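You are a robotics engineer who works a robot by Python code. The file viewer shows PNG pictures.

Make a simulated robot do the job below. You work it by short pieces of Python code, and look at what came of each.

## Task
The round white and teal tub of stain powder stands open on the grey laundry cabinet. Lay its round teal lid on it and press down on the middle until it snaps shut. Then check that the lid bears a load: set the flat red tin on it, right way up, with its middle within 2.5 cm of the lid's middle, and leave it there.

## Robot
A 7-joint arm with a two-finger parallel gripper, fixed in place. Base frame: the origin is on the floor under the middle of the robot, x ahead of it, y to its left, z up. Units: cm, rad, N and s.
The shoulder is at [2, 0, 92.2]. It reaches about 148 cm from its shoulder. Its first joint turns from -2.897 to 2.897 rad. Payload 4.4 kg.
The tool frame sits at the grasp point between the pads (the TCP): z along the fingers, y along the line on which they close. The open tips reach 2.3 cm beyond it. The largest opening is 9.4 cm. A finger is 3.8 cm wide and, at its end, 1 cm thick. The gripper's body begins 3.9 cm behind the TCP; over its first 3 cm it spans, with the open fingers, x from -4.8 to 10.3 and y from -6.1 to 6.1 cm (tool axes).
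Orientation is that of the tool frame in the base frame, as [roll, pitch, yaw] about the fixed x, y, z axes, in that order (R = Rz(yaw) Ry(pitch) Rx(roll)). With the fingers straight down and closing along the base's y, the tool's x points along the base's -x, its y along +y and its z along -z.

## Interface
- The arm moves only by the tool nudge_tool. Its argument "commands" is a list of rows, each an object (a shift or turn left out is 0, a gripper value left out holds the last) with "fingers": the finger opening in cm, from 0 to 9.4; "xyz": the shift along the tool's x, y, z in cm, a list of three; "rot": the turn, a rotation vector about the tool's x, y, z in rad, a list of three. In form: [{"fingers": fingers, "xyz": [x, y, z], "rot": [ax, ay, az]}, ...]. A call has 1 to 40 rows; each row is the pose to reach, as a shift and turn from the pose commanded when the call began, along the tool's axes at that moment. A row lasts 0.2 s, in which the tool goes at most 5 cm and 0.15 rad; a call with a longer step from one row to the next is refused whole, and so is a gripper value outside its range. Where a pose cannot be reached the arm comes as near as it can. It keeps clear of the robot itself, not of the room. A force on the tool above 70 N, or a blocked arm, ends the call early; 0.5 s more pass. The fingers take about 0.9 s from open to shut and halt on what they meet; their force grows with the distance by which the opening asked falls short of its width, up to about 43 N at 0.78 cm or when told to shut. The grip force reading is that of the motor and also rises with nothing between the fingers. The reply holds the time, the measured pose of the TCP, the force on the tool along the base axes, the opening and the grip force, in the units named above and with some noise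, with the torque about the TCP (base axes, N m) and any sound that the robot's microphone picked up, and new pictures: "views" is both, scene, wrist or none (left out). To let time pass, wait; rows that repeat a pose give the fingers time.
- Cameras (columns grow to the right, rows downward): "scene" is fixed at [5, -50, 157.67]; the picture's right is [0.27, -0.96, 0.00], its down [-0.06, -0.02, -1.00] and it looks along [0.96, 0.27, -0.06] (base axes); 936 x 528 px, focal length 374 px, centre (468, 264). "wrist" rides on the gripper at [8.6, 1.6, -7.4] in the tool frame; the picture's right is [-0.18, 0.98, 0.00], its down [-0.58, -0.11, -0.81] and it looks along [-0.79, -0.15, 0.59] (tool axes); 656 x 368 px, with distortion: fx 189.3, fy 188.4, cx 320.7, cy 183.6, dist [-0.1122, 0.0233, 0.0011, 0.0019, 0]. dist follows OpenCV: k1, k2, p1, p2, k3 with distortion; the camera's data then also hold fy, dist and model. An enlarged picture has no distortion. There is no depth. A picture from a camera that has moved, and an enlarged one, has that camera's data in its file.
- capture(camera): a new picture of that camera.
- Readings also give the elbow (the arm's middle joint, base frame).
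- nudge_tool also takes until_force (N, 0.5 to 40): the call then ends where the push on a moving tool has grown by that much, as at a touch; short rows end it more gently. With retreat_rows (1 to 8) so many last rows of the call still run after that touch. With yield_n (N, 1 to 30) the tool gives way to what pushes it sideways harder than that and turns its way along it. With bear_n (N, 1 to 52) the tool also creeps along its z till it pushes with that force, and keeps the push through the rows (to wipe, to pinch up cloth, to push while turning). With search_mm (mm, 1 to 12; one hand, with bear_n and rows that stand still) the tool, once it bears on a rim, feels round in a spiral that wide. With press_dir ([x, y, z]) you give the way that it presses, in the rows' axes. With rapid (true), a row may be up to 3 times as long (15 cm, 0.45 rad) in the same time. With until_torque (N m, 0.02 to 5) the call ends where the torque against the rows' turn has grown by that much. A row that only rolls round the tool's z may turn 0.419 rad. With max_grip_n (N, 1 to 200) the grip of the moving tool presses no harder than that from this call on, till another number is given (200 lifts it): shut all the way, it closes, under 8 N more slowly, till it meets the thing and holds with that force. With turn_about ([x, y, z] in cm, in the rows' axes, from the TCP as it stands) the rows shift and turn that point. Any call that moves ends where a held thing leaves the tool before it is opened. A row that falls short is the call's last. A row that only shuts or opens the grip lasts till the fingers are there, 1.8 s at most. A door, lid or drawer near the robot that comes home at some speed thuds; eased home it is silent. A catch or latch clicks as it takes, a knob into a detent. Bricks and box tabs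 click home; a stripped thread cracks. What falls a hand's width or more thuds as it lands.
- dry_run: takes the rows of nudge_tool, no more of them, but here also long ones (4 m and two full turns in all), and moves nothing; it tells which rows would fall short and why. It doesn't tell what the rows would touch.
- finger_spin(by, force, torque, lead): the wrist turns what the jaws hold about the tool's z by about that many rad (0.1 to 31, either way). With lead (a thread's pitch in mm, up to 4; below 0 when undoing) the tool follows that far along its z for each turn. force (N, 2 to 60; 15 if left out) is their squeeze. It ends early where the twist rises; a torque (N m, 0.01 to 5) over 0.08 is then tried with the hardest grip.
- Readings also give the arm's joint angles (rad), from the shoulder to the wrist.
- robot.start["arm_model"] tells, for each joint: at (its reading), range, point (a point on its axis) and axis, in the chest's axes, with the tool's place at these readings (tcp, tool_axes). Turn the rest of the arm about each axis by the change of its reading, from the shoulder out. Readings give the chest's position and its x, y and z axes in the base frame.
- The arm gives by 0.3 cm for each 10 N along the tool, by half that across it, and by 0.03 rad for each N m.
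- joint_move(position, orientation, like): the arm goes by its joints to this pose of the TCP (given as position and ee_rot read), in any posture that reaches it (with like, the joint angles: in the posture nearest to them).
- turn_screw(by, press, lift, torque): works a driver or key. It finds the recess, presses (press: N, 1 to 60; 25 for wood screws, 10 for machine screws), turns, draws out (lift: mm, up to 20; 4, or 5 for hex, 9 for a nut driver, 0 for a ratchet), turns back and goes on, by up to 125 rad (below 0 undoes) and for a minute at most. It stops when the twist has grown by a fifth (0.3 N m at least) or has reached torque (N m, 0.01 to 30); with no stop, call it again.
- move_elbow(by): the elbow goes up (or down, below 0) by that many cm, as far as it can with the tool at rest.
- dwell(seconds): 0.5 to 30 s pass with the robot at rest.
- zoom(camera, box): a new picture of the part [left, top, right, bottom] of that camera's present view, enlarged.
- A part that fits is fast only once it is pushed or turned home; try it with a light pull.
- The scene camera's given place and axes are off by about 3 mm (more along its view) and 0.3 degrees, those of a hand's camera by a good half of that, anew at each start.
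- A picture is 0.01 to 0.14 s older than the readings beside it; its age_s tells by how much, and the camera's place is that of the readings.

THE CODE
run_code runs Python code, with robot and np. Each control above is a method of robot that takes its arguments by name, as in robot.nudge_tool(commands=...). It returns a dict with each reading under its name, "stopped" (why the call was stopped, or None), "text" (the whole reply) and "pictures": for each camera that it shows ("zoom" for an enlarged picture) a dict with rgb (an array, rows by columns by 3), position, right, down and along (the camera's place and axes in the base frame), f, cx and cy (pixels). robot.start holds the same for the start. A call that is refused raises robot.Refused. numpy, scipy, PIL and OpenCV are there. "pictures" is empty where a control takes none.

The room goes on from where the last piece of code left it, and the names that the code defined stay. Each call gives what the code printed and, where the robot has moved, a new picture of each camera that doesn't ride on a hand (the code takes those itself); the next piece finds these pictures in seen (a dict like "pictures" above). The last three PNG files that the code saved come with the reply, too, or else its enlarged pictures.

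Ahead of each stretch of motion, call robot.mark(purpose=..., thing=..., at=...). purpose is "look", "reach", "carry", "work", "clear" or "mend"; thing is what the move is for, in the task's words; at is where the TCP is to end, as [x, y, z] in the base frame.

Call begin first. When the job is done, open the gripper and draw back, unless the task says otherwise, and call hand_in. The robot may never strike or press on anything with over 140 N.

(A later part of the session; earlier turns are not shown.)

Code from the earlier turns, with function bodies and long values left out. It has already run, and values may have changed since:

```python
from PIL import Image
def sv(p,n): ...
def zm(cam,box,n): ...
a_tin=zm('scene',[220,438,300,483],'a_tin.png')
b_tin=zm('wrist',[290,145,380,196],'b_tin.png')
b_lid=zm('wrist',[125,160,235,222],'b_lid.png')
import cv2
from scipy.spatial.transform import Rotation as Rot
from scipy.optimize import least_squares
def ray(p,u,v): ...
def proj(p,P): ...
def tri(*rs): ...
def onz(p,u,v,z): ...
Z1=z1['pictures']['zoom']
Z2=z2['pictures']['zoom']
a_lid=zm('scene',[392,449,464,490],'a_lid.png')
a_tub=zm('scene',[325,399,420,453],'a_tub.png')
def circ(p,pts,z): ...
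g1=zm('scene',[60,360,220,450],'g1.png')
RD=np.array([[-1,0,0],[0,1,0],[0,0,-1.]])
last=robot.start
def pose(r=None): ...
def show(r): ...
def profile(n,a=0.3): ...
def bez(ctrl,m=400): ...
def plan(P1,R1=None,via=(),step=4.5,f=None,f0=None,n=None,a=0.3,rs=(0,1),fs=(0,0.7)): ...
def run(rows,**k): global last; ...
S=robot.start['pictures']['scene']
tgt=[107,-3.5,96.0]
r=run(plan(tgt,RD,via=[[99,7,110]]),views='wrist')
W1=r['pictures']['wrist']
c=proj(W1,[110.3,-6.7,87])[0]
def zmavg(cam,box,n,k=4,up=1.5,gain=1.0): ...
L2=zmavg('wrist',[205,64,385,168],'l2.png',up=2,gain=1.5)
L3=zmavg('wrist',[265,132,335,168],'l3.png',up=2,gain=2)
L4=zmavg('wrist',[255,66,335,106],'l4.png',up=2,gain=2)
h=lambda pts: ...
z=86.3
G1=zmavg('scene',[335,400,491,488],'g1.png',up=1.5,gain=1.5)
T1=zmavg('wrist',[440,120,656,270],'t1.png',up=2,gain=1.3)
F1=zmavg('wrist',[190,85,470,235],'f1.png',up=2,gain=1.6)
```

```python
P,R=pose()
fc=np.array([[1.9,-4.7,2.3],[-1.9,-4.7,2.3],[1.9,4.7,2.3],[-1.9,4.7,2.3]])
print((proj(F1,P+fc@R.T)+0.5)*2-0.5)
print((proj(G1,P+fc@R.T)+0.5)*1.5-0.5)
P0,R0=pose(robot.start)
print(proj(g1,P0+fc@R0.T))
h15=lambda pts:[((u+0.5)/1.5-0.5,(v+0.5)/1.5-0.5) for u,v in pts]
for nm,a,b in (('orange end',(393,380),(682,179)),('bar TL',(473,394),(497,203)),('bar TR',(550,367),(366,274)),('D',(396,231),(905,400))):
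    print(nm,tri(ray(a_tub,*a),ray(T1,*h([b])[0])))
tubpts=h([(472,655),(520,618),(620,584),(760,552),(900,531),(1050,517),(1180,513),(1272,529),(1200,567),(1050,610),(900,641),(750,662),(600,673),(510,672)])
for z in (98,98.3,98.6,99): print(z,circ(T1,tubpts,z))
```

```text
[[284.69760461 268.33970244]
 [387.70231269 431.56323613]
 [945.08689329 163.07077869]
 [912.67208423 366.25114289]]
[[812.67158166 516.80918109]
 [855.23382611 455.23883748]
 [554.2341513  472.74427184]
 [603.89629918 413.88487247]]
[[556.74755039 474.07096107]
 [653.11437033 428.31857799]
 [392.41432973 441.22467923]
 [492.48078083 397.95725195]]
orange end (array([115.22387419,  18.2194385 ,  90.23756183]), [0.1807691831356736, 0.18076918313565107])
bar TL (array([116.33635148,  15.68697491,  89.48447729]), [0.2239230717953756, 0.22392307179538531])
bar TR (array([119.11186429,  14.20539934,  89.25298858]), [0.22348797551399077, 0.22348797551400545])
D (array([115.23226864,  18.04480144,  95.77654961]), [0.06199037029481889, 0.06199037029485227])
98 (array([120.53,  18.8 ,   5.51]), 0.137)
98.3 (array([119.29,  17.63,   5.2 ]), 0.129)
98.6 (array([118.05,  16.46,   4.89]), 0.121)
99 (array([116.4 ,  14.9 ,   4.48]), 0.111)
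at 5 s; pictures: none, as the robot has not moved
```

```python
from scipy.ndimage import map_coordinates, gaussian_filter
def edge_pts(p,c,r,z,chan,dr=0.25,angs=None,sign=-1,minc=8):
    im=np.asarray(p['rgb'],float); g=gaussian_filter(im@np.array(chan,float),0.8); out=[]
    for a in (np.linspace(0,2*np.pi,48,endpoint=False) if angs is None else angs):
        rr=np.linspace(r-dr,r+dr,81); Pp=np.c_[c[0]+rr*np.cos(a),c[1]+rr*np.sin(a),np.full(81,z)]
        uv=proj(p,Pp)
        if uv.min()<1 or uv[:,0].max()>im.shape[1]-2 or uv[:,1].max()>im.shape[0]-2: continue
        s=map_coordinates(g,[uv[:,1],uv[:,0]],order=3); d=sign*np.gradient(s); i=int(np.argmax(d))
        if 2<i<78 and np.ptp(s)>minc: out.append(uv[i])
    return np.array(out)
lab_w=edge_pts(L2,(110.11,-7.14),4.02,86.5,(1,0,0),dr=0.16); lab_s=edge_pts(a_lid,(110.25,-6.76),4.05,86.8,(1,0,0),dr=0.2)
print(len(lab_w),circ(L2,lab_w,86.8),len(lab_s),circ(a_lid,lab_s,86.8))
POSES=[pose(robot.start),pose()]
def corr_s(p,x):
    q=dict(p); Rm=Rot.from_rotvec(x[3:6]).as_matrix(); q['position']=np.array(p['position'])+x[:3]
    for k in ('right','down','along'): q[k]=Rm@np.array(p[k])
    return q
def corr_w(p,x,Rt,e=np.zeros(6)):
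    return corr_s(p,np.r_[Rt@x[:3],Rt@x[3:6]]+e)
def cres(p,pts,c,r,z):
    # pixel distance of points from the projected circle
    pts=np.array(pts,float); Pp=np.array([onz(p,u,v,z) for u,v in pts]); a=np.arctan2(Pp[:,1]-c[1],Pp[:,0]-c[0])
    f=lambda a:proj(p,np.c_[c[0]+r*np.cos(a),c[1]+r*np.sin(a),np.full(len(a),z)])
    for _ in range(3):
        u=f(a); t=(f(a+1e-3)-u)/1e-3; a=a+np.clip(((pts-u)*t).sum(1)/(t*t).sum(1),-0.2,0.2)
    u=f(a); t=f(a+1e-3)-u; t/=np.linalg.norm(t,axis=1)[:,None]
    return (pts-u)[:,0]*t[:,1]-(pts-u)[:,1]*t[:,0]
feat=[ [(a_tub,-1,(393,380)),(T1,1,h([(682,179)])[0])],[(a_tub,-1,(473,394)),(T1,1,h([(497,203)])[0])],[(a_tub,-1,(550,367)),(T1,1,h([(366,274)])[0])],[(a_tub,-1,(396,231)),(T1,1,h([(905,400)])[0])],
 [(a_lid,-1,(479,241)),(L3,1,h([(531,12)])[0])],[(Z1,-1,(870,441)),(b_lid,0,(57,217)),(W1,1,(78,95))],[(a_tin,-1,(531,195)),(b_tin,0,(299,231))]]
F0=[tri(*[ray(p,*uv) for p,_,uv in f])[0] for f in feat]
tub_s=[(300,122),(330,83),(400,50),(480,39),(550,47),(598,85),(570,128),(500,157),(420,168),(340,158)]
tin_s=[(316,277),(326,250),(380,206),(440,180),(520,164),(590,173),(617,205),(590,243),(500,292),(400,314),(330,303)]
tin_w=[(200,195),(212,225),(255,248),(295,254),(350,241),(390,208),(394,182),(360,143),(300,129),(240,143)]
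def res(x):
    xs,xw=x[:6],x[6:12]; e=[x[12:18],x[18:24]]; lab=x[24:28]; tub=x[28:32]; tin=x[32:36]; fg=x[36:39]; sc=x[39:43]; F=x[43:].reshape(-1,3)
    C=lambda p,i: corr_s(p,xs) if i<0 else corr_w(p,xw,POSES[i][1],e[i])
    o=[xs[:3]/[0.5,0.3,0.3],xs[3:]/0.005,xw[:3]/0.18,xw[3:]/0.003]+[ee/np.r_[[0.03]*3,[0.001]*3] for ee in e]
    o.append((fg-[1.87,4.7,2.27])/[0.05,0.04,0.05])
    for f,X in zip(feat,F):
        for p,i,uv in f: o.append((proj(C(p,i),X)[0]-uv)/(2.5 if i<0 else 1.2))
    o.append(cres(C(L2,1),lab_w[::3],lab[:2],lab[3],lab[2])/0.5); o.append(cres(C(a_lid,-1),lab_s[::3],lab[:2],lab[3],lab[2])/1.0)
    o.append(cres(C(T1,1),tubpts,tub[:2],tub[3],tub[2])/1.0); o.append(cres(C(a_tub,-1),tub_s,tub[:2],tub[3],tub[2])/1.5)
    o.append(cres(C(b_tin,0),tin_w,tin[:2],tin[3],tin[2])/1.0); o.append(cres(C(a_tin,-1),tin_s,tin[:2],tin[3],tin[2])/1.5)
    fcs=np.array([[1,-1,1],[-1,-1,1],[1,1,1],[-1,1,1]])*fg
    scr=np.array([[sc[0],-sc[1],sc[3]],[sc[0],-sc[2],sc[3]],[sc[0],sc[2],sc[3]],[sc[0],sc[1],sc[3]]])
    W=lambda X,i:POSES[i][0]+X@POSES[i][1].T
    o.append((proj(C(F1,1),W(fcs,1))-h([(279,270),(381,428),(942,160),(911,360)])).ravel()/1.5)
    o.append((proj(C(F1,1),W(scr,1))-h([(132,698),(315,682),(823,642),(1063,623)])).ravel()/1.0)
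    o.append((proj(C(G1,-1),W(fcs[[0,2,3]],1))-h15([(811,511),(547,466),(596,409)])).ravel()/2)
    o.append((proj(C(G1,-1),W(scr[:3],1))-h15([(776,309),(725,301),(605,284)])).ravel()/1)
    o.append((proj(C(g1,-1),W(fcs[[2,3]],0))-[(375,449),(474,406)]).ravel()/2)
    o.append((proj(C(g1,-1),W(scr,0))-[(498,318),(466,313),(389,300),(358,294)]).ravel()/1)
    return np.concatenate(o)
x0=np.r_[np.zeros(24),110,-7,86.8,3.9,120,18.3,98.2,5.2,99.8,47.4,87.4,3.6,1.9,4.7,2.3,2.3,4,2.2,-4.8,np.ravel(F0)]
sol=least_squares(res,x0,loss='soft_l1',x_scale='jac'); x=sol.x
sd=np.sqrt(np.diag(np.linalg.inv(sol.jac.T@sol.jac)))
np.set_printoptions(suppress=True,precision=3,linewidth=150)
for nm,a,b in (('scene',0,6),('wrist',6,12),('label',24,28),('tub',28,32),('tin',32,36),('fing',36,39),('scr',39,43)): print(nm,x[a:b],'+-',sd[a:b])
print(x[43:].reshape(-1,3)); print(np.round(sol.fun,1))
```

```text
48 (array([109.86,  -7.03,   3.88]), 0.004) 48 (array([110.23,  -6.77,   3.96]), 0.011)
scene [ 0.526  0.092 -0.05   0.004  0.006 -0.004] +- [0.22  0.227 0.169 0.001 0.001 0.002]
wrist [ 0.01   0.099 -0.123 -0.001 -0.     0.004] +- [0.061 0.037 0.078 0.001 0.002 0.002]
label [109.991  -7.02   86.712   3.928] +- [0.057 0.022 0.078 0.008]
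tub [119.511  17.939  98.407   5.183] +- [0.124 0.086 0.091 0.027]
tin [100.129  47.313  87.279   3.626] +- [0.094 0.06  0.096 0.016]
fing [1.864 4.76  2.277] +- [0.023 0.034 0.049]
scr [ 2.575  3.932  2.157 -4.776] +- [0.053 0.024 0.016 0.07 ]
[[114.696  17.581  90.649]
 [115.759  15.082  89.904]
 [118.106  13.383  89.904]
 [114.469  17.16   96.224]
 [110.573  -7.369  86.72 ]
 [101.719 -28.805  85.748]
 [102.165  47.098  87.366]]
[ 1.1  0.3 -0.2  0.8  1.1 -0.8  0.1  0.6 -0.7 -0.3 -0.   1.2 -0.1 -0.  -0.1  0.1  0.2 -0.1  0.1  0.1  0.2  0.1 -0.2 -0.1 -0.1  1.5  0.1 -0.  -0.1
 -0.  -0.   0.1  0.3  0.1  0.2  0.   0.2  0.1  0.1  0.2 -0.8  0.  -0.4  0.3 -0.3  0.  -0.1 -0.5  0.5 -0.  -0.1 -0.1  0.6  0.1 -0.2 -0.  -0.2 -0.1
  0.1  0.1 -0.  -0.2 -0.1  0.1  0.2  0.1  0.1 -0.  -0.3 -0.2  0.   0.3  0.4  0.2  0.1 -0.2 -0.2 -0.5 -0.1  0.1  0.1  0.1  0.2 -0.  -0.2 -0.3 -0.2
  0.1  0.2  1.  -0.8 -2.1 -2.4 -1.1  0.8  2.  -0.5  1.3  0.2 -0.8 -0.8 -0.4 -0.9 -0.3  1.4 -0.5 -0.2  0.3 -0.  -0.5  0.3  0.8  1.  -0.1 -0.7  0.9
 -0.1  1.1 -0.6 -0.5  0.7 -0.1  0.2  0.2  0.1 -0.  -0.1  0.2  0.9 -2.   0.3  1.5  0.5 -1.   0.2 -0.4  0.3 -0.  -0.4  0.2 -0.1 -0.1  0.  -0.5 -0.1
  0.2 -0.1  0.1  0.2  0.  -0.4 -0.8 -0.  -0.1 -0.1 -0.5 -0.3 -0.1  0.2  0.4  0.1 -0.  -0.3  0.2 -0.1 -0.1  0.  -0.2 -0.1 -0.5  0.2 -0.2  0.2  0.6]
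at 5 s; pictures: none, as the robot has not moved
```

```python
XS=x[:6].copy(); XW=x[6:12].copy()
cs=lambda p:corr_s(p,XS)
cw=lambda p,R=RD:corr_w(p,XW,R)
LC=np.array([109.991,-7.02])
ow=edge_pts(cw(L2),LC,5.55,86.7,(-1,0.5,0.5),dr=0.45); os_=edge_pts(cs(a_lid),LC-[0.55,0.25],5.8,86.7,(-1,0.5,0.5),dr=0.8)
for nm,p,pts in (('w',cw(L2),ow),('s',cs(a_lid),os_)):
    print(nm)
    for u,v in pts[::2]:
        o=[]
        for z in (86.8,86.6,85.9,85.7):
            q=onz(p,u,v,z)[:2]-LC; o.append(np.linalg.norm(q))
        print(int(np.degrees(np.arctan2(q[1],q[0]))),np.round(o,2))
```

```text
w
-2 [5.41 5.62 6.34 6.54]
10 [5.41 5.6  6.25 6.44]
24 [5.43 5.58 6.15 6.31]
38 [5.43 5.55 6.   6.14]
52 [5.45 5.54 5.86 5.96]
67 [5.47 5.52 5.7  5.76]
82 [5.49 5.5  5.54 5.57]
98 [5.51 5.48 5.4  5.39]
115 [5.51 5.45 5.27 5.22]
132 [5.78 5.71 5.46 5.39]
148 [5.36 5.27 4.97 4.88]
166 [5.82 5.73 5.45 5.37]
-176 [5.75 5.68 5.44 5.38]
-159 [5.49 5.43 5.26 5.21]
-143 [5.48 5.46 5.39 5.38]
-127 [5.47 5.48 5.54 5.56]
-112 [5.45 5.5  5.69 5.76]
-97 [5.43 5.52 5.85 5.95]
-83 [5.42 5.55 6.01 6.15]
-69 [5.41 5.57 6.15 6.32]
-56 [5.41 5.6  6.26 6.45]
-42 [5.41 5.62 6.34 6.55]
-29 [5.41 5.62 6.38 6.59]
-15 [5.41 5.62 6.38 6.59]
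s
2 [5.44 5.75 6.84 7.15]
15 [5.46 5.79 6.95 7.28]
28 [5.45 5.78 6.95 7.28]
41 [5.47 5.77 6.86 7.17]
54 [5.47 5.73 6.67 6.95]
68 [5.46 5.65 6.39 6.63]
81 [5.47 5.57 6.07 6.24]
95 [5.48 5.51 5.72 5.82]
109 [5.5  5.44 5.37 5.39]
125 [5.93 5.79 5.44 5.38]
141 [6.21 6.01 5.41 5.26]
158 [6.44 6.2  5.38 5.16]
176 [6.6  6.31 5.35 5.08]
-166 [6.69 6.39 5.35 5.05]
-148 [6.69 6.39 5.35 5.06]
-130 [6.61 6.33 5.37 5.1 ]
-113 [6.44 6.2  5.39 5.18]
-79 [5.47 5.33 4.99 4.93]
-64 [5.42 5.36 5.3  5.32]
-50 [5.45 5.47 5.69 5.79]
-36 [5.43 5.53 6.03 6.2 ]
-23 [5.42 5.61 6.35 6.58]
-10 [5.44 5.7  6.64 6.92]
at 5 s; pictures: none, as the robot has not moved
```

```python
tgt=[105.2,-7.02,88.36]
robot.mark(purpose='reach',thing='round teal lid',at=tgt)
r=run(plan(tgt,RD,via=[[104.6,-7.02,93.5],[104.4,-7.02,89.5]],n=10,a=0.45),views='wrist')
W2=r['pictures']['wrist']; sv(W2,'w2.png')
F2=zmavg('wrist',[190,85,470,235],'f2.png',up=2,gain=1.6)
G2=zmavg('scene',[385,440,475,495],'g2.png',up=1.5,gain=1.5)
```

```text
time_s: 7.4
position: [105.17, -6.89, 88.44]
ee_rot: [3.14, 0.0, -3.141]
force: [-0.1, 0.4, 0.2]
ft_torque: [0.01, 0.0, 0.0]
gripper_width: 9.4
grasp_force: 0.0
joint angles: [0.068, 0.616, 0.284, 1.265, 0.0, 0.976, -0.068]
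elbow: [51.01, -3.59, 137.1]
joints allow a turn about the tool's z of: [2.967, -2.793]
chest position: [-0.04, 0.05, 92.32]
chest axes: [[1.0, 0.0, 0.0], [0.0, 1.0, 0.0], [0.0, 0.0, 1.0]]
f2.png 403.7 305.9 244.1 [96.51 -5.42 95.84]
g2.png 3586.4 832.8 -1689.6 [  5.   -50.   157.67]
at 7 s; pictures: scene, w2.png, f2.png, g2.png
```

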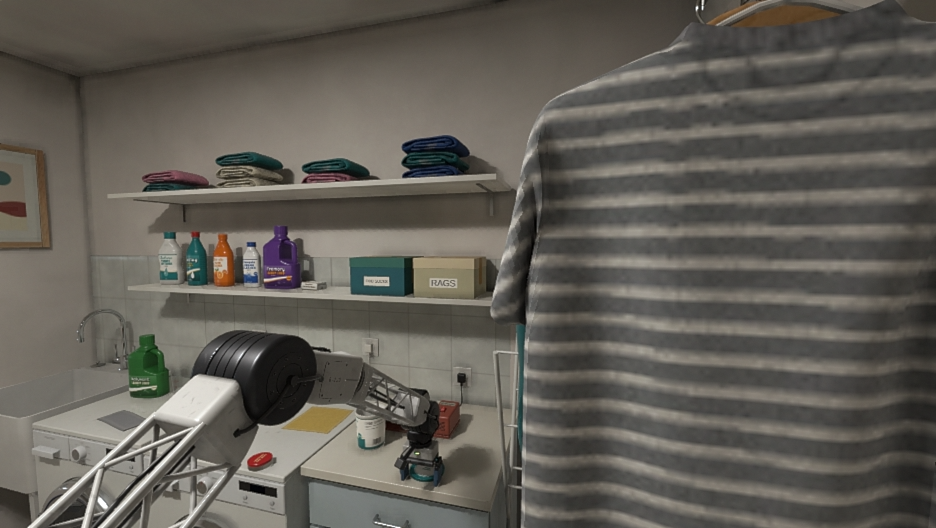

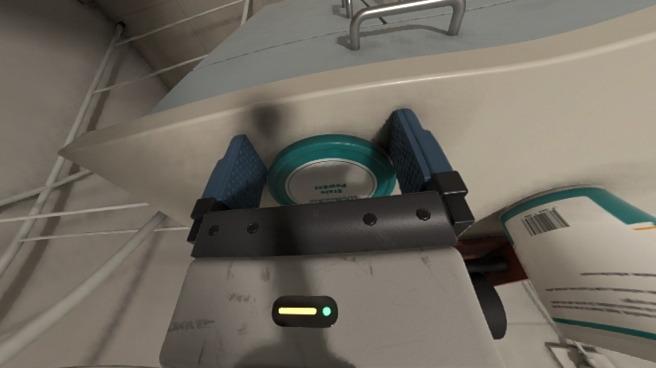

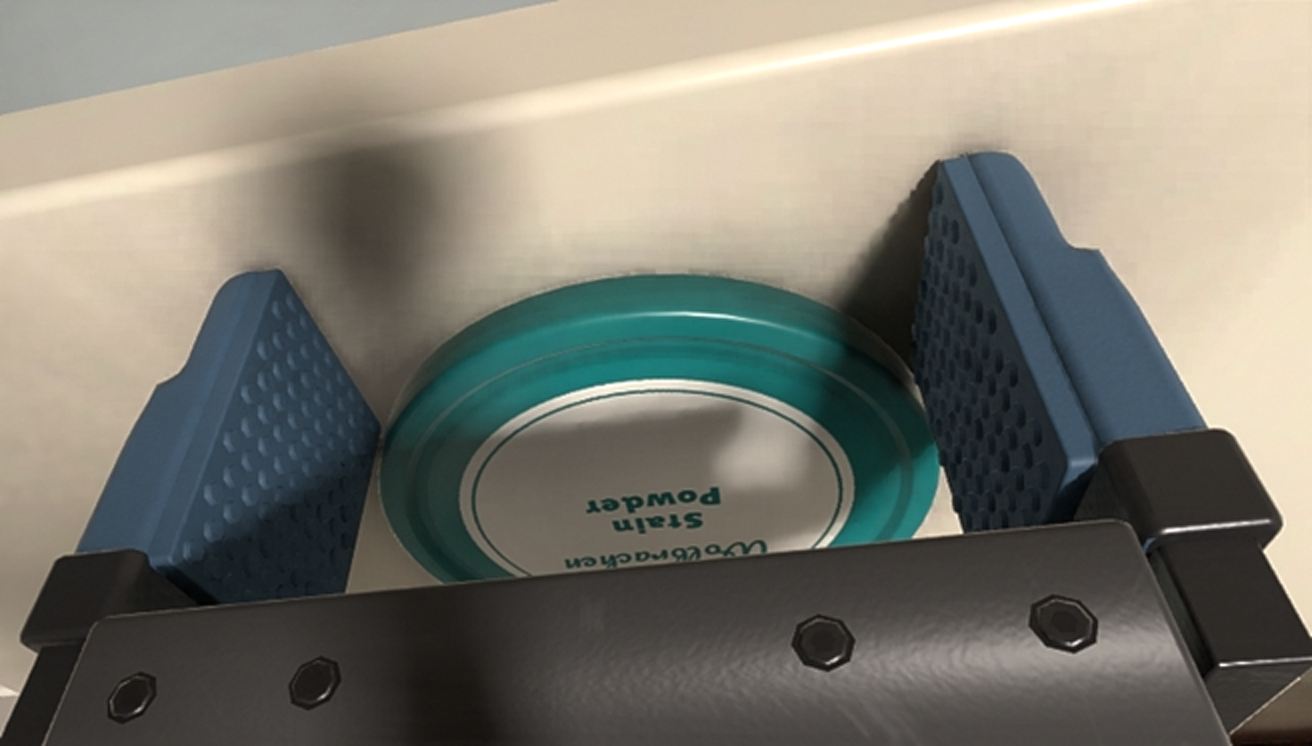

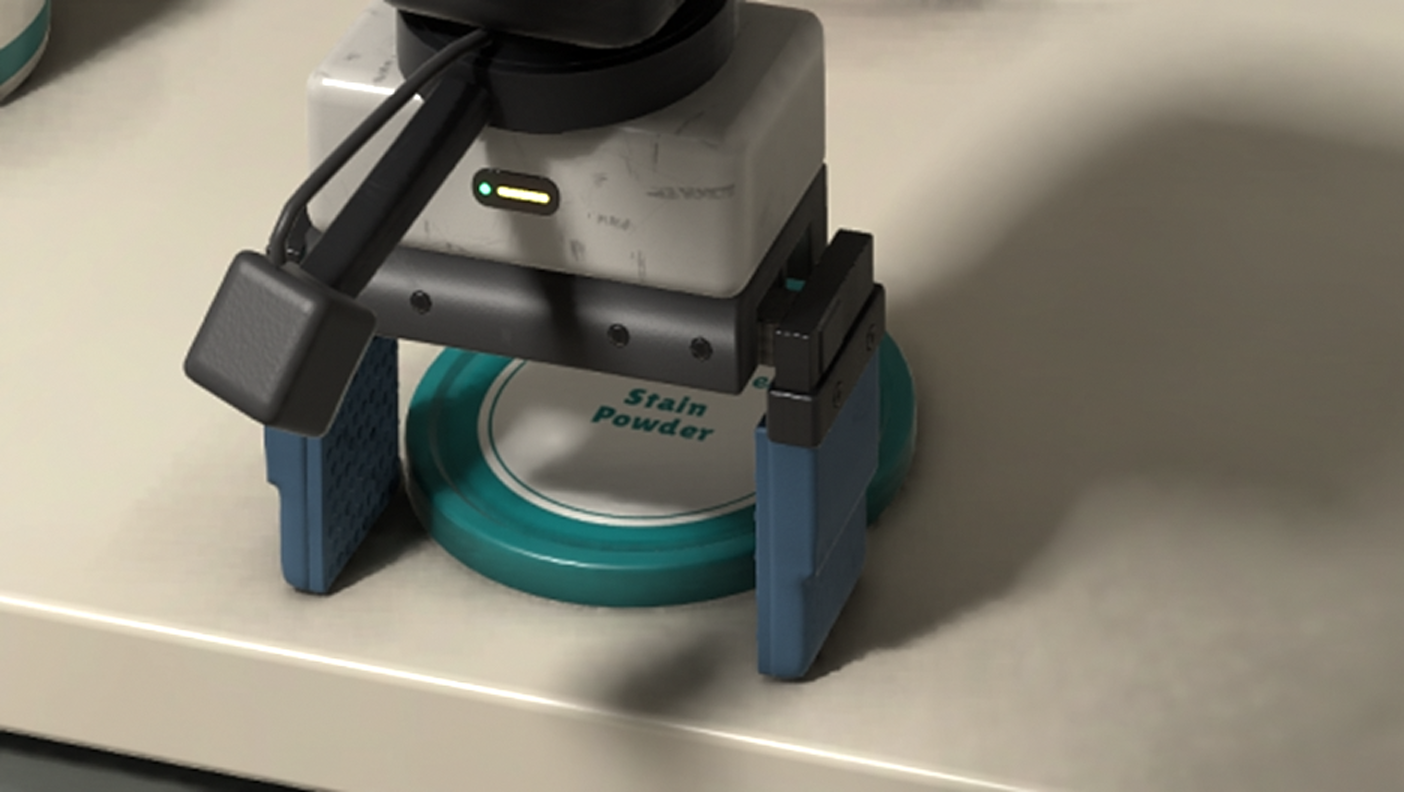

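```python
def meas(k=6):
    ps=[robot.capture(camera='wrist')['pictures']['wrist'] for _ in range(k)]
    return np.array([q['position'] for q in ps])
print(meas(3))
# wrist camera in the tool frame (corrected), written in a frame with base-like axes and origin at the TCP
Pq,Rq=POSES[1]
print(Rq.T@(F1['position']-Pq), POSES[0][1].T@(b_tin['position']-POSES[0][0]), pose()[1].T@(F2['position']-pose()[0]))
def toolcam(p):
    q=dict(p); q['position']=RD@np.array([8.6,1.53,-7.4])
    for k in ('right','down','along'): q[k]=(np.array(F1[k])+np.array(b_tin[k])+np.array(F2[k]))/3
    return cw(q)
def lid_in_hand(p,g=(4.8,-0.1,-1.72)):
    q=toolcam(p); g=np.array(g,float)
    for dr in (0.2,0.12):
        pts=edge_pts(q,g[:2],3.928+0.04,g[2],(1,0,0),dr=dr,angs=np.radians(np.arange(75,290,6)))
        s=least_squares(lambda y:cres(q,pts,y[:2],3.928,y[2]),g,loss='soft_l1',f_scale=0.3); g=s.x
    return g,np.std(s.fun),len(pts)
print(lid_in_hand(F2))
```

```text
[[96.51 -5.42 95.84]
 [96.51 -5.42 95.84]
 [96.51 -5.42 95.84]]
[ 8.609  1.517 -7.438] [ 8.559  1.567 -7.348] [ 8.659  1.487 -7.398]
(array([ 4.828, -0.043, -1.746]), np.float64(0.07150138747271723), 36)
at 7 s; pictures: none, as the robot has not moved
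```

```python
robot.mark(purpose='reach',thing='round teal lid',at=[105.25,-6.93,88.35])
d=(RD.T@np.array([0.08,-0.04,-0.09])).tolist()
r=run([{'xyz':d},{'xyz':d,'fingers':8.7},{'xyz':d},{'xyz':d}],max_grip_n=12)
F3=zmavg('wrist',[190,85,470,235],'f3.png',up=2,gain=1.6,k=2)
print(lid_in_hand(F3))
```

```text
time_s: 8.5
position: [105.29, -7.0, 88.24]
ee_rot: [3.14, 0.0, -3.141]
force: [0.7, -0.2, 0.2]
mean force: [-0.36, -0.11, 1.13]
ft_torque: [-0.01, -0.01, -0.01]
gripper_width: 8.79
grasp_force: 0.0
joint angles: [0.068, 0.616, 0.284, 1.265, 0.0, 0.976, -0.066]
elbow: [51.13, -3.25, 137.19]
joints allow a turn about the tool's z of: [2.967, -2.793]
chest position: [-0.04, 0.05, 92.32]
chest axes: [[1.0, 0.0, 0.0], [0.0, 1.0, 0.0], [0.0, 0.0, 1.0]]
f3.png 403.7 305.9 244.1 [96.54 -5.43 95.78]
(array([ 4.41 , -0.112, -1.311]), np.float64(0.8813253659785764), 14)
at 9 s; pictures: scene, f3.png
```

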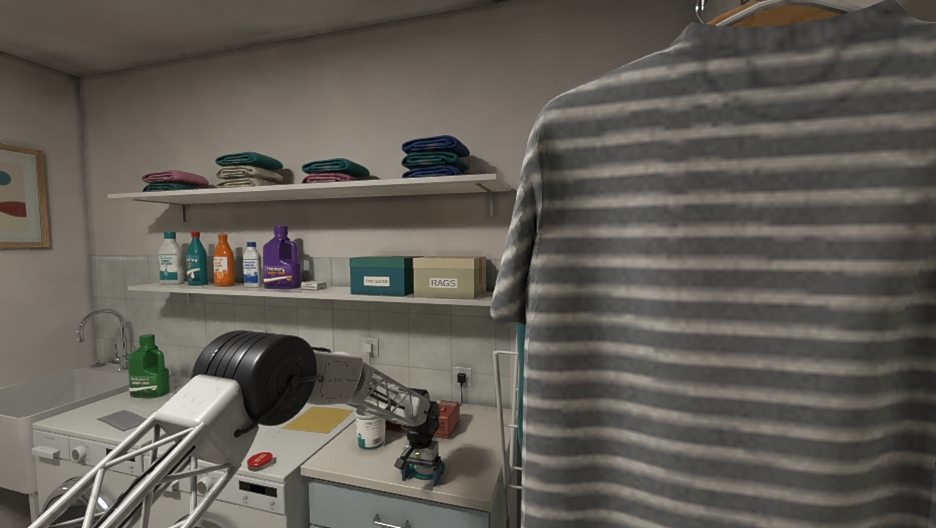

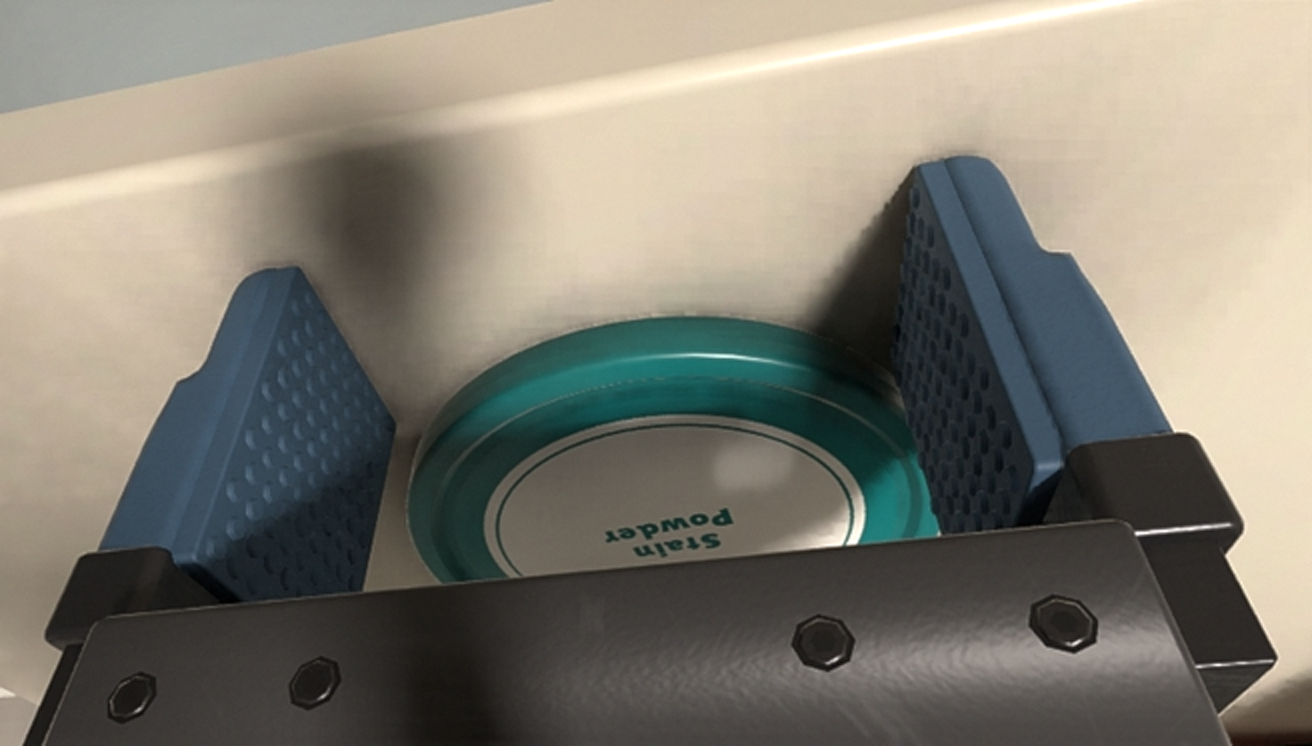

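```python
g,_,_=res_=lid_in_hand(F3,(5.75,0.15,-1.66)); print(res_)
print('lid',cw(F3)['position']-toolcam(F3)['position']+g)
for p,pts in ((cw(F2),h([(0,203),(250,157),(600,96),(900,43),(1100,8)])),(cs(G2),h15([(0,597),(300,656),(520,700),(950,786)]))):
    print([onz(p,u,v,85.9).round(2).tolist() for u,v in pts])
print('handle',tri(ray(cs(Z1),484,507),ray(cw(W2),358,15)), tri(ray(cs(Z1),493,486),ray(cw(W2),453,33)), tri(ray(cs(Z1),590,507),ray(cw(W2),354,48)))
print('tumbler base',onz(cs(Z2),753,247,86.3),onz(cs(Z2),400,198,86.3))
AM=robot.start['arm_model']; CH=np.array([0,0,92.35])
def fk(q):
    T=np.eye(4); pts=[]
    for a,pt,ax,qq in zip(AM['at'],AM['point'],AM['axis'],q):
        pts.append(T[:3,:3]@pt+T[:3,3]+CH)
        Rm=Rot.from_rotvec(np.array(ax)/np.linalg.norm(ax)*(qq-a)).as_matrix(); M=np.eye(4); M[:3,:3]=Rm; M[:3,3]=np.array(pt)-Rm@pt; T=T@M
    return T[:3,:3]@AM['tcp']+T[:3,3]+CH, T[:3,:3]@np.array(AM['tool_axes']).T, np.array(pts)
print(fk(last['joint angles']))
```

```text
(array([ 5.661,  0.195, -1.663]), np.float64(0.12557872645867307), 36)
lid [110.801  -6.765  86.717]
[[101.57, -15.15, 85.9], [101.6, -11.28, 85.9], [101.67, -6.47, 85.9], [101.72, -2.8, 85.9], [101.76, -0.55, 85.9]]
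[[101.72, 4.37, 85.9], [101.64, -2.47, 85.9], [101.56, -7.34, 85.9], [101.41, -16.52, 85.9]]
handle (array([98.013,  0.22 , 77.687]), [3.816651402142716, 3.816651402142704]) (array([103.64 ,   7.003,  73.321]), [0.012307977469737889, 0.012307977469743187]) (array([103.458,  -3.009,  73.543]), [0.17187220680735188, 0.17187220680734436])
tumbler base [128.722  -7.997  86.3  ] [128.432  17.095  86.3  ]
(array([105.257,  -7.034,  88.527]), array([[-1.   ,  0.002,  0.   ],
       [ 0.002,  1.   , -0.   ],
       [-0.   , -0.   , -1.   ]]), array([[  2.   ,   0.   ,  70.16 ],
       [  2.   ,   0.   ,  92.35 ],
       [ 21.478,  -1.324, 119.936],
       [ 50.936,  -3.337, 137.112],
       [ 70.178,  -4.639, 129.982],
       [105.25 ,  -7.031, 106.227],
       [105.252,  -7.032,  99.227]]))
at 9 s; pictures: none, as the robot has not moved
```

```python
tgt=[118.5,-6.8,88.52]
rows=plan(tgt,RD,via=[[104.6,-6.95,93.0],[119.6,-6.8,93.6]],n=12,a=0.3,f=5.0,f0=8.7,fs=(0.2,0.7))
P,R=pose()
bad=False
for w in rows:
    Q=P+R@w['xyz']; dx=max(0,abs(Q[0]-110.8)-1.9); over=np.hypot(dx,w['fingers']/2)-5.48
    print(Q.round(2),round(w['fingers'],2),round(over,2)); bad|=(over<0.15 and Q[2]<89.6)
assert not bad
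robot.mark(purpose='reach',thing='round teal lid',at=tgt)
r=run(rows)
if r['stopped'] is None and abs(r['force'][2])<2.5:
    tgt=[111.25,-6.8,88.5]
    robot.mark(purpose='work',thing='round teal lid',at=tgt)
    r=run(plan(tgt,RD,n=11,a=0.35))
F4=zmavg('wrist',[170,0,490,180],'f4.png',up=2,gain=1.4,k=2)
G4=zmavg('scene',[375,445,485,507],'g4.png',up=1.5,gain=1.5,k=2)
```

```text
[105.28  -7.    88.36] 8.7 0.18
[105.35  -6.99  89.12] 8.7 0.14
[106.24  -6.97  90.39] 8.7 -0.38
[107.99  -6.94  91.34] 8.24 -1.26
[109.94  -6.91  91.86] 7.36 -1.8
[111.96  -6.88  92.07] 6.48 -2.24
[113.98  -6.86  92.  ] 5.6 -2.4
[115.96  -6.83  91.61] 5.0 -1.37
[117.73  -6.81  90.71] 5.0 0.13
[118.53  -6.8   89.39] 5.0 0.86
[118.52  -6.8   88.64] 5.0 0.86
[118.5   -6.8   88.52] 5.0 0.84
Traceback (most recent call last):
  File "code17", line 8, in <module>
    assert not bad
           ^^^^^^^
AssertionError
at 9 s; pictures: none, as the robot has not moved
```

```python
tgt=[118.5,-6.8,88.52]
rows=plan(tgt,RD,via=[[103.9,-6.95,93.5],[119.9,-6.8,94.0]],n=12,a=0.3,f=5.0,f0=8.7,fs=(0.2,0.7))
P,R=pose()
for w in rows:
    Q=P+R@w['xyz']; over=np.hypot(max(0,abs(Q[0]-110.8)-1.9),w['fingers']/2)-5.48
    assert not (over<0.15 and Q[2]<89.6),Q
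robot.mark(purpose='reach',thing='round teal lid',at=tgt)
r=run(rows)
if r['stopped'] is None and abs(r['force'][2])<2.5:
    tgt=[111.25,-6.8,88.5]
    robot.mark(purpose='work',thing='round teal lid',at=tgt)
    r=run(plan(tgt,RD,n=11,a=0.35))
F4=zmavg('wrist',[170,0,490,180],'f4.png',up=2,gain=1.4,k=2)
G4=zmavg('scene',[375,445,485,507],'g4.png',up=1.5,gain=1.5,k=2)
```

```text
time_s: 11.4
position: [118.47, -6.85, 88.56]
ee_rot: [-3.137, 0.001, 3.14]
force: [0.1, -0.2, -0.1]
ft_torque: [-0.02, 0.0, -0.02]
gripper_width: 5.8
grasp_force: 0.0
joint angles: [0.058, 0.871, 0.175, 0.937, -0.003, 1.157, -0.056]
elbow: [59.49, -3.23, 126.73]
joints allow a turn about the tool's z of: [2.967, -2.967]
chest position: [-0.04, 0.05, 92.32]
chest axes: [[1.0, 0.0, 0.0], [0.0, 1.0, 0.0], [0.0, 0.0, 1.0]]
time_s: 13.9
position: [111.35, -6.7, 88.5]
ee_rot: [-3.137, 0.001, 3.14]
force: [0.1, -0.7, 1.0]
ft_torque: [-0.02, -0.01, 0.01]
gripper_width: 4.91
grasp_force: 0.1
joint angles: [0.061, 0.719, 0.248, 1.122, -0.003, 1.051, -0.058]
elbow: [54.72, -3.14, 132.9]
joints allow a turn about the tool's z of: [2.967, -2.793]
chest position: [-0.04, 0.05, 92.32]
chest axes: [[1.0, 0.0, 0.0], [0.0, 1.0, 0.0], [0.0, 0.0, 1.0]]
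f4.png 334.1 311.7 379.3 [102.6   -5.15  95.88]
g4.png 3178.9 791.3 -1539.9 [  5.   -50.   157.67]
at 14 s; pictures: scene, f4.png, g4.png
```

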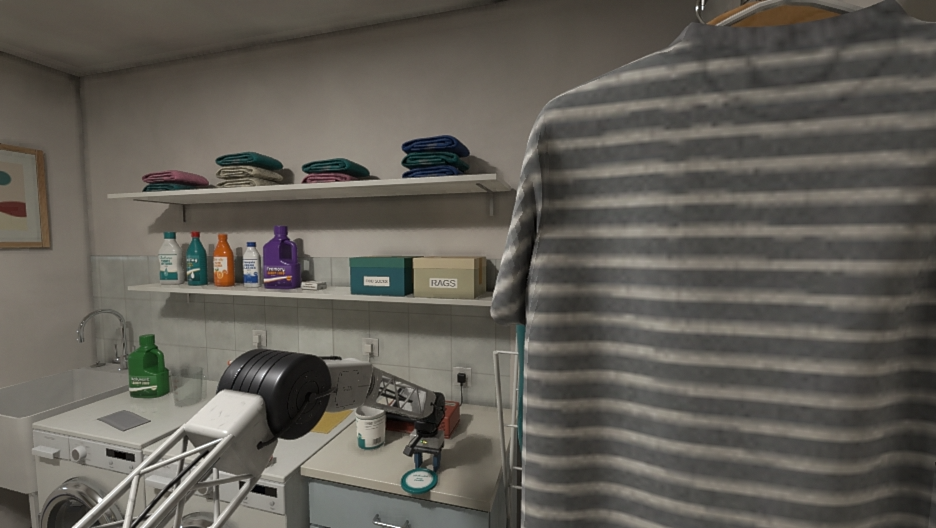

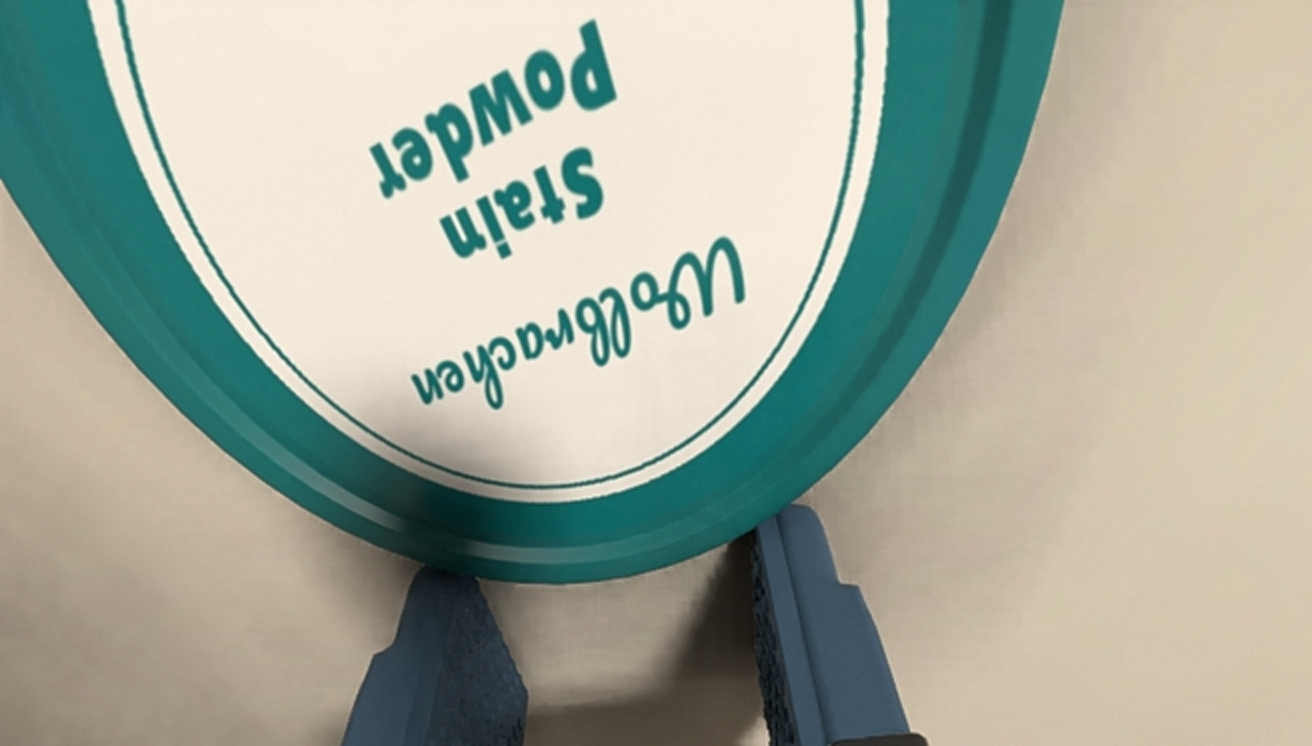

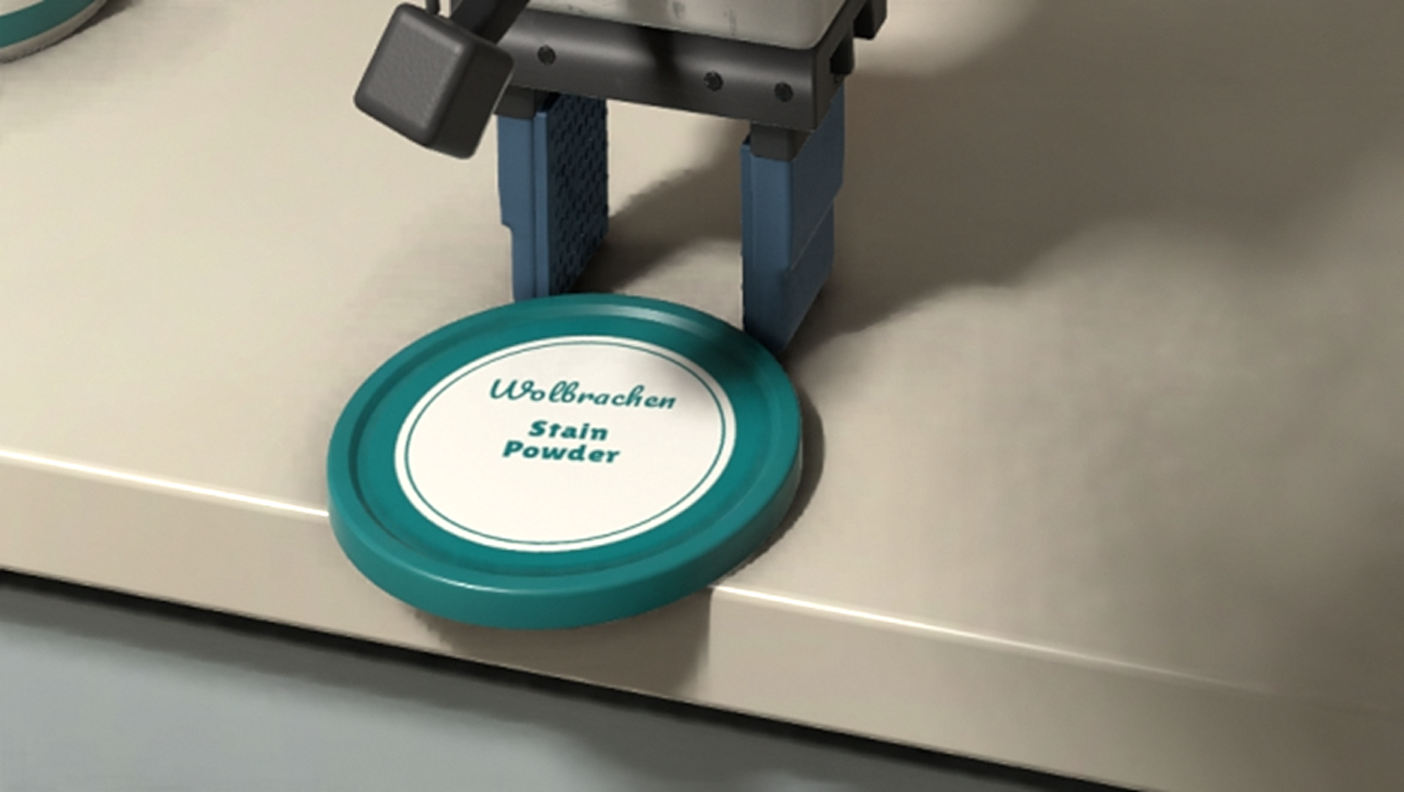

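```python
def fit_label(q,g,fixz=None,angs=None):
    g=np.array(g,float)
    for dr in (0.45,0.2,0.12):
        pts=edge_pts(q,g[:2],3.928+0.04,g[2],(1,0,0),dr=dr,angs=angs)
        if fixz: s=least_squares(lambda y:cres(q,pts,y,3.928,fixz),g[:2],loss='soft_l1',f_scale=0.3); g=np.r_[s.x,fixz]
        else: s=least_squares(lambda y:cres(q,pts,y[:2],3.928,y[2]),g,loss='soft_l1',f_scale=0.3); g=s.x
    return g,round(float(np.std(s.fun)),2),len(pts)
print(fit_label(cw(F4),(104.5,-6.7,86.72)),fit_label(cs(G4),(104.5,-6.7,86.72),86.712))
# replay of the commanded pose
hist=[([69.7,50.2,112.57],[3.14,0,-3.141],[107,-3.5,96]),([106.99,-3.6,95.92],[3.14,0,-3.141],[105.2,-7.02,88.36]),None,([105.29,-7,88.24],[3.14,0,-3.141],[118.5,-6.8,88.52]),([118.47,-6.85,88.56],[-3.137,0.001,3.14],[111.25,-6.8,88.5])]
CP=np.array([69.72,50.22,112.5]); CR=RD.copy()
for e in hist:
    if e is None: CP=CP+CR@RD.T@np.array([0.08,-0.04,-0.09])
    else:
        Rm=Rot.from_euler('xyz',e[1]).as_matrix(); CP=CP+CR@Rm.T@(np.array(e[2])-e[0]); CR=CR@Rm.T@RD
    print(CP,Rot.from_matrix(CR).as_euler('xyz'))
print(fk(last['joint angles'])[0],last['position'],last['ee_rot'],last['joint angles'])
```

```text
(array([104.401,  -6.725,  86.648]), 0.1, 28) (array([104.458,  -6.728,  86.712]), 0.13, 48)
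[106.988  -3.528  96.016] [-3.14   0.     3.141]
[105.194  -6.97   88.467] [-3.138  0.     3.14 ]
[105.274  -7.011  88.377] [-3.138  0.     3.14 ]
[118.484  -6.833  88.656] [-3.137  0.     3.14 ]
[111.264  -6.782  88.603] [-3.141 -0.001  3.141]
[111.312  -6.724  88.581] [111.35, -6.7, 88.5] [-3.137, 0.001, 3.14] [0.061, 0.719, 0.248, 1.122, -0.003, 1.051, -0.058]
at 14 s; pictures: none, as the robot has not moved
```

```python
Rz=lambda a:Rot.from_rotvec([0,0,a]).as_matrix(); Ry=lambda a:Rot.from_rotvec([0,a,0]).as_matrix()
azi=lambda P:np.arctan2(P[1],P[0]-2)
def HR(az,pitch,roll): return Rz(az)@Ry(-pitch)@RD@Rz(roll)
def ss(t,a,b):
    k=np.clip((t-a)/(b-a),0,1); return k*k*(3-2*k)
def timed(fn,step=4.2,rstep=0.135,a=0.2,n=None):
    ts=np.linspace(0,1,600); X=[fn(t) for t in ts]
    dl=[np.hypot(np.linalg.norm(X[i+1][0]-X[i][0])/step,np.linalg.norm(Rot.from_matrix(X[i][1].T@X[i+1][1]).as_rotvec())/rstep)+1e-9 for i in range(len(ts)-1)]
    L=np.r_[0,np.cumsum(dl)]; n=n or int(np.ceil(L[-1]/(1-a)))
    return [fn(np.interp(s*L[-1],L,ts)) for s in profile(n,a)]
def torows(path):
    rows=[]
    for e in path:
        w={'xyz':(CR.T@(e[0]-CP)).tolist(),'rot':Rot.from_matrix(CR.T@e[1]).as_rotvec().tolist()}
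        if len(e)>2 and e[2] is not None: w['fingers']=float(e[2])
        rows.append(w)
    return rows
def go(path,**k):
    global CP,CR
    r=run(torows(path),**k)
    if r['stopped'] is None and not any(q in k for q in ('bear_n','yield_n')): CP,CR=np.array(path[-1][0]),np.array(path[-1][1])
    else: CP,CR=pose(r); print('STOPPED',r['stopped'])
    P,R=pose(r); print('cmd',CP,'err',P-CP,Rot.from_matrix(R@CR.T).as_rotvec())
    return r
def boxpts(lo,hi,n=5):
    return np.array(np.meshgrid(*[np.linspace(a,b,n) for a,b in zip(lo,hi)])).reshape(3,-1).T
def handpts(w):
    return np.vstack([boxpts([-1.9,w/2,0],[1.9,w/2+1,2.3]),boxpts([-1.9,-w/2-1,0],[1.9,-w/2,2.3]),boxpts([-1.9,w/2,-3.9],[1.9,w/2+1.4,0]),boxpts([-1.9,-w/2-1.4,-3.9],[1.9,-w/2,0]),
      boxpts([-4.8,-6.1,-22],[4.8,6.1,-3.9],9),boxpts([7.3,-0.5,-10.5],[12,4.1,-5.8])])
def dcyl(Q,c,r,z0,z1):
    dr=np.hypot(Q[:,0]-c[0],Q[:,1]-c[1])-r; dz=np.maximum(z0-Q[:,2],Q[:,2]-z1)
    return (np.hypot(np.maximum(dr,0),np.maximum(dz,0))+np.minimum(np.maximum(dr,dz),0)).min()
def dbox(Q,lo,hi):
    d=np.maximum(np.array(lo)-Q,Q-np.array(hi)); return (np.linalg.norm(np.maximum(d,0),axis=1)+np.minimum(d.max(1),0)).min()
LID=np.array([104.42,-6.73,86.42]); az1=azi(LID); fw=np.array([np.cos(az1),np.sin(az1),0])
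G=LID-6.48*fw; az0=azi(CP)
C=bez([CP,CP+[1.6,0,7],G-3*fw+[0,0,13],G-8*fw+[0,0,0.5],G-4*fw,G],600)
def fn(t):
    P=np.array([np.interp(t*599,np.arange(600),C[:,i]) for i in range(3)])
    return P,HR(az0+(az1-az0)*t,np.pi/2*ss(t,0.05,0.85),az0+(np.pi/2-az0)*ss(t,0.04,0.5)),(3.2 if t>0.15 else None)
path=timed(fn,step=2.5,a=0.15); print(len(path))
for P,R,f in path:
    Q=P+handpts(f or 5)@R.T; print(P,R[:,2],round(dbox(Q,[101.3,-29,0],[160,28,86]),2),round(dcyl(Q,LID,5.48,85.9,86.8),2))
print(robot.dry_run(commands=torows(path))['text'])
```

```text
28
[111.288  -6.781  88.714] [ 0.  0. -1.] 0.41 0.06
[111.348  -6.778  89.419] [ 0.  0. -1.] 1.12 0.34
[110.978  -6.752  90.851] [ 0.003 -0.    -1.   ] 2.55 1.75
[110.121  -6.71   91.99 ] [ 0.027 -0.002 -1.   ] 3.63 2.83
[109.205  -6.668  92.714] [ 0.062 -0.004 -0.998] 4.27 3.47
[108.31   -6.628  93.209] [ 0.101 -0.006 -0.995] 4.67 3.87
[107.433  -6.59   93.565] [ 0.141 -0.009 -0.99 ] 4.9 4.1
[106.568  -6.553  93.822] [ 0.184 -0.012 -0.983] 5.02 4.22
[105.712  -6.516  94.002] [ 0.229 -0.014 -0.973] 5.06 4.26
[104.862  -6.479  94.115] [ 0.275 -0.017 -0.961] 5.04 4.24
[104.014  -6.443  94.168] [ 0.324 -0.02  -0.946] 4.95 4.15
[103.166  -6.406  94.166] [ 0.374 -0.024 -0.927] 4.83 4.03
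[102.314  -6.37   94.11 ] [ 0.425 -0.027 -0.905] 4.75 3.87
[101.454  -6.333  93.997] [ 0.479 -0.03  -0.877] 4.7 3.67
[100.579  -6.295  93.824] [ 0.536 -0.034 -0.844] 4.69 3.45
[99.68  -6.257 93.58 ] [ 0.595 -0.038 -0.803] 4.71 3.22
[98.747 -6.217 93.25 ] [ 0.657 -0.042 -0.753] 4.77 3.05
[97.764 -6.175 92.804] [ 0.724 -0.046 -0.688] 4.86 2.86
[96.744 -6.132 92.208] [ 0.794 -0.051 -0.605] 4.99 2.76
[95.812 -6.094 91.495] [ 0.859 -0.055 -0.509] 5.12 2.81
[95.038 -6.063 90.697] [ 0.912 -0.059 -0.405] 5.22 2.87
[94.456 -6.042 89.817] [ 0.954 -0.061 -0.294] 5.25 2.9
[94.135 -6.035 88.848] [ 0.982 -0.063 -0.177] 5.14 2.85
[94.268 -6.056 87.762] [ 0.996 -0.065 -0.061] 4.72 2.5
[95.609 -6.15  86.683] [ 0.998 -0.065 -0.   ] 3.27 1.33
[97.149 -6.252 86.435] [ 0.998 -0.065 -0.   ] 1.73 1.06
[97.846 -6.298 86.42 ] [ 0.998 -0.066 -0.   ] 1.03 1.08
[97.954 -6.305 86.42 ] [ 0.998 -0.066 -0.   ] 0.93 1.08
every row is in reach
at 14 s; pictures: scene
```

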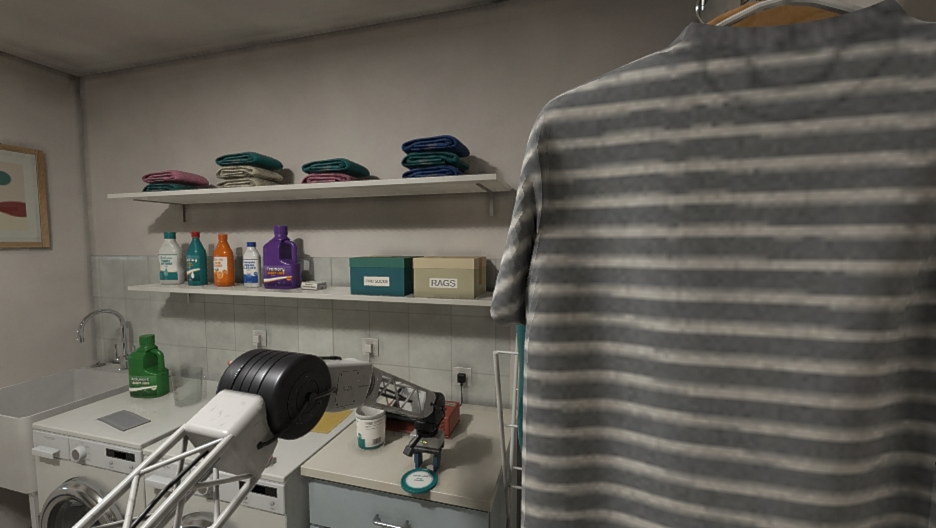

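```python
PG=G-2.8*fw
C=bez([CP,CP+[2.5,0,5.5],G-1*fw+[0,0,15],G-6.5*fw+[0,0,2.5],PG],600)
def fn(t):
    P=np.array([np.interp(t*599,np.arange(600),C[:,i]) for i in range(3)])
    return P,HR(az0+(az1-az0)*t,np.pi/2*ss(t,0.05,1.0),az0+(np.pi/2-az0)*ss(t,0.05,0.6)),(3.2 if t>0.15 else None)
path=timed(fn,step=2.8,a=0.15); print(len(path))
cl=[(round(dbox(P+handpts(f or 5)@R.T,[101.3,-29,0],[160,28,86]),2),round(dcyl(P+handpts(f or 5)@R.T,LID,5.48,85.9,86.8),2)) for P,R,f in path]; print(np.array(cl).T)
t=robot.dry_run(commands=torows(path))['text']; print(t)
assert 'every row' in t and np.min(cl[3:])>1.2
robot.mark(purpose='reach',thing='round teal lid',at=G.tolist())
r=go(path,views='wrist'); W5=r['pictures']['wrist']; sv(W5,'w5.png')
G5=zmavg('scene',[345,435,485,528],'g5.png',up=1.5,gain=1.5,k=2)
```

```text
26
[[0.44 1.33 2.7  3.6  4.2  4.61 4.91 5.13 5.27 5.36 5.41 5.42 5.39 5.34 5.3  5.27 5.24 5.21 5.17 5.14 5.11 5.06 4.88 4.39 3.83 3.72]
 [0.09 0.58 1.9  2.8  3.4  3.81 4.11 4.33 4.47 4.56 4.61 4.62 4.59 4.54 4.45 4.3  4.07 3.7  3.28 2.96 2.77 2.73 2.62 2.21 1.9  1.85]]
every row is in reach
time_s: 19.4
position: [95.13, -6.29, 86.4]
ee_rot: [1.57, -0.001, 1.508]
force: [0.1, -0.7, -0.1]
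ft_torque: [-0.02, 0.02, 0.0]
gripper_width: 3.08
grasp_force: 0.0
joint angles: [0.066, 0.304, 0.7, 1.634, -0.003, -1.065, 1.574]
elbow: [42.88, -2.95, 138.49]
joints allow a turn about the tool's z of: [1.396, -4.538]
chest position: [-0.04, 0.05, 92.32]
chest axes: [[1.0, 0.0, 0.0], [0.0, 1.0, 0.0], [0.0, 0.0, 1.0]]
cmd [95.16  -6.122 86.42 ] err [-0.03  -0.168 -0.02 ] [ 0.001 -0.001  0.003]
g5.png 2121.0 768.9 -970.8 [  5.   -50.   157.67]
at 19 s; pictures: scene, w5.png, g5.png
```

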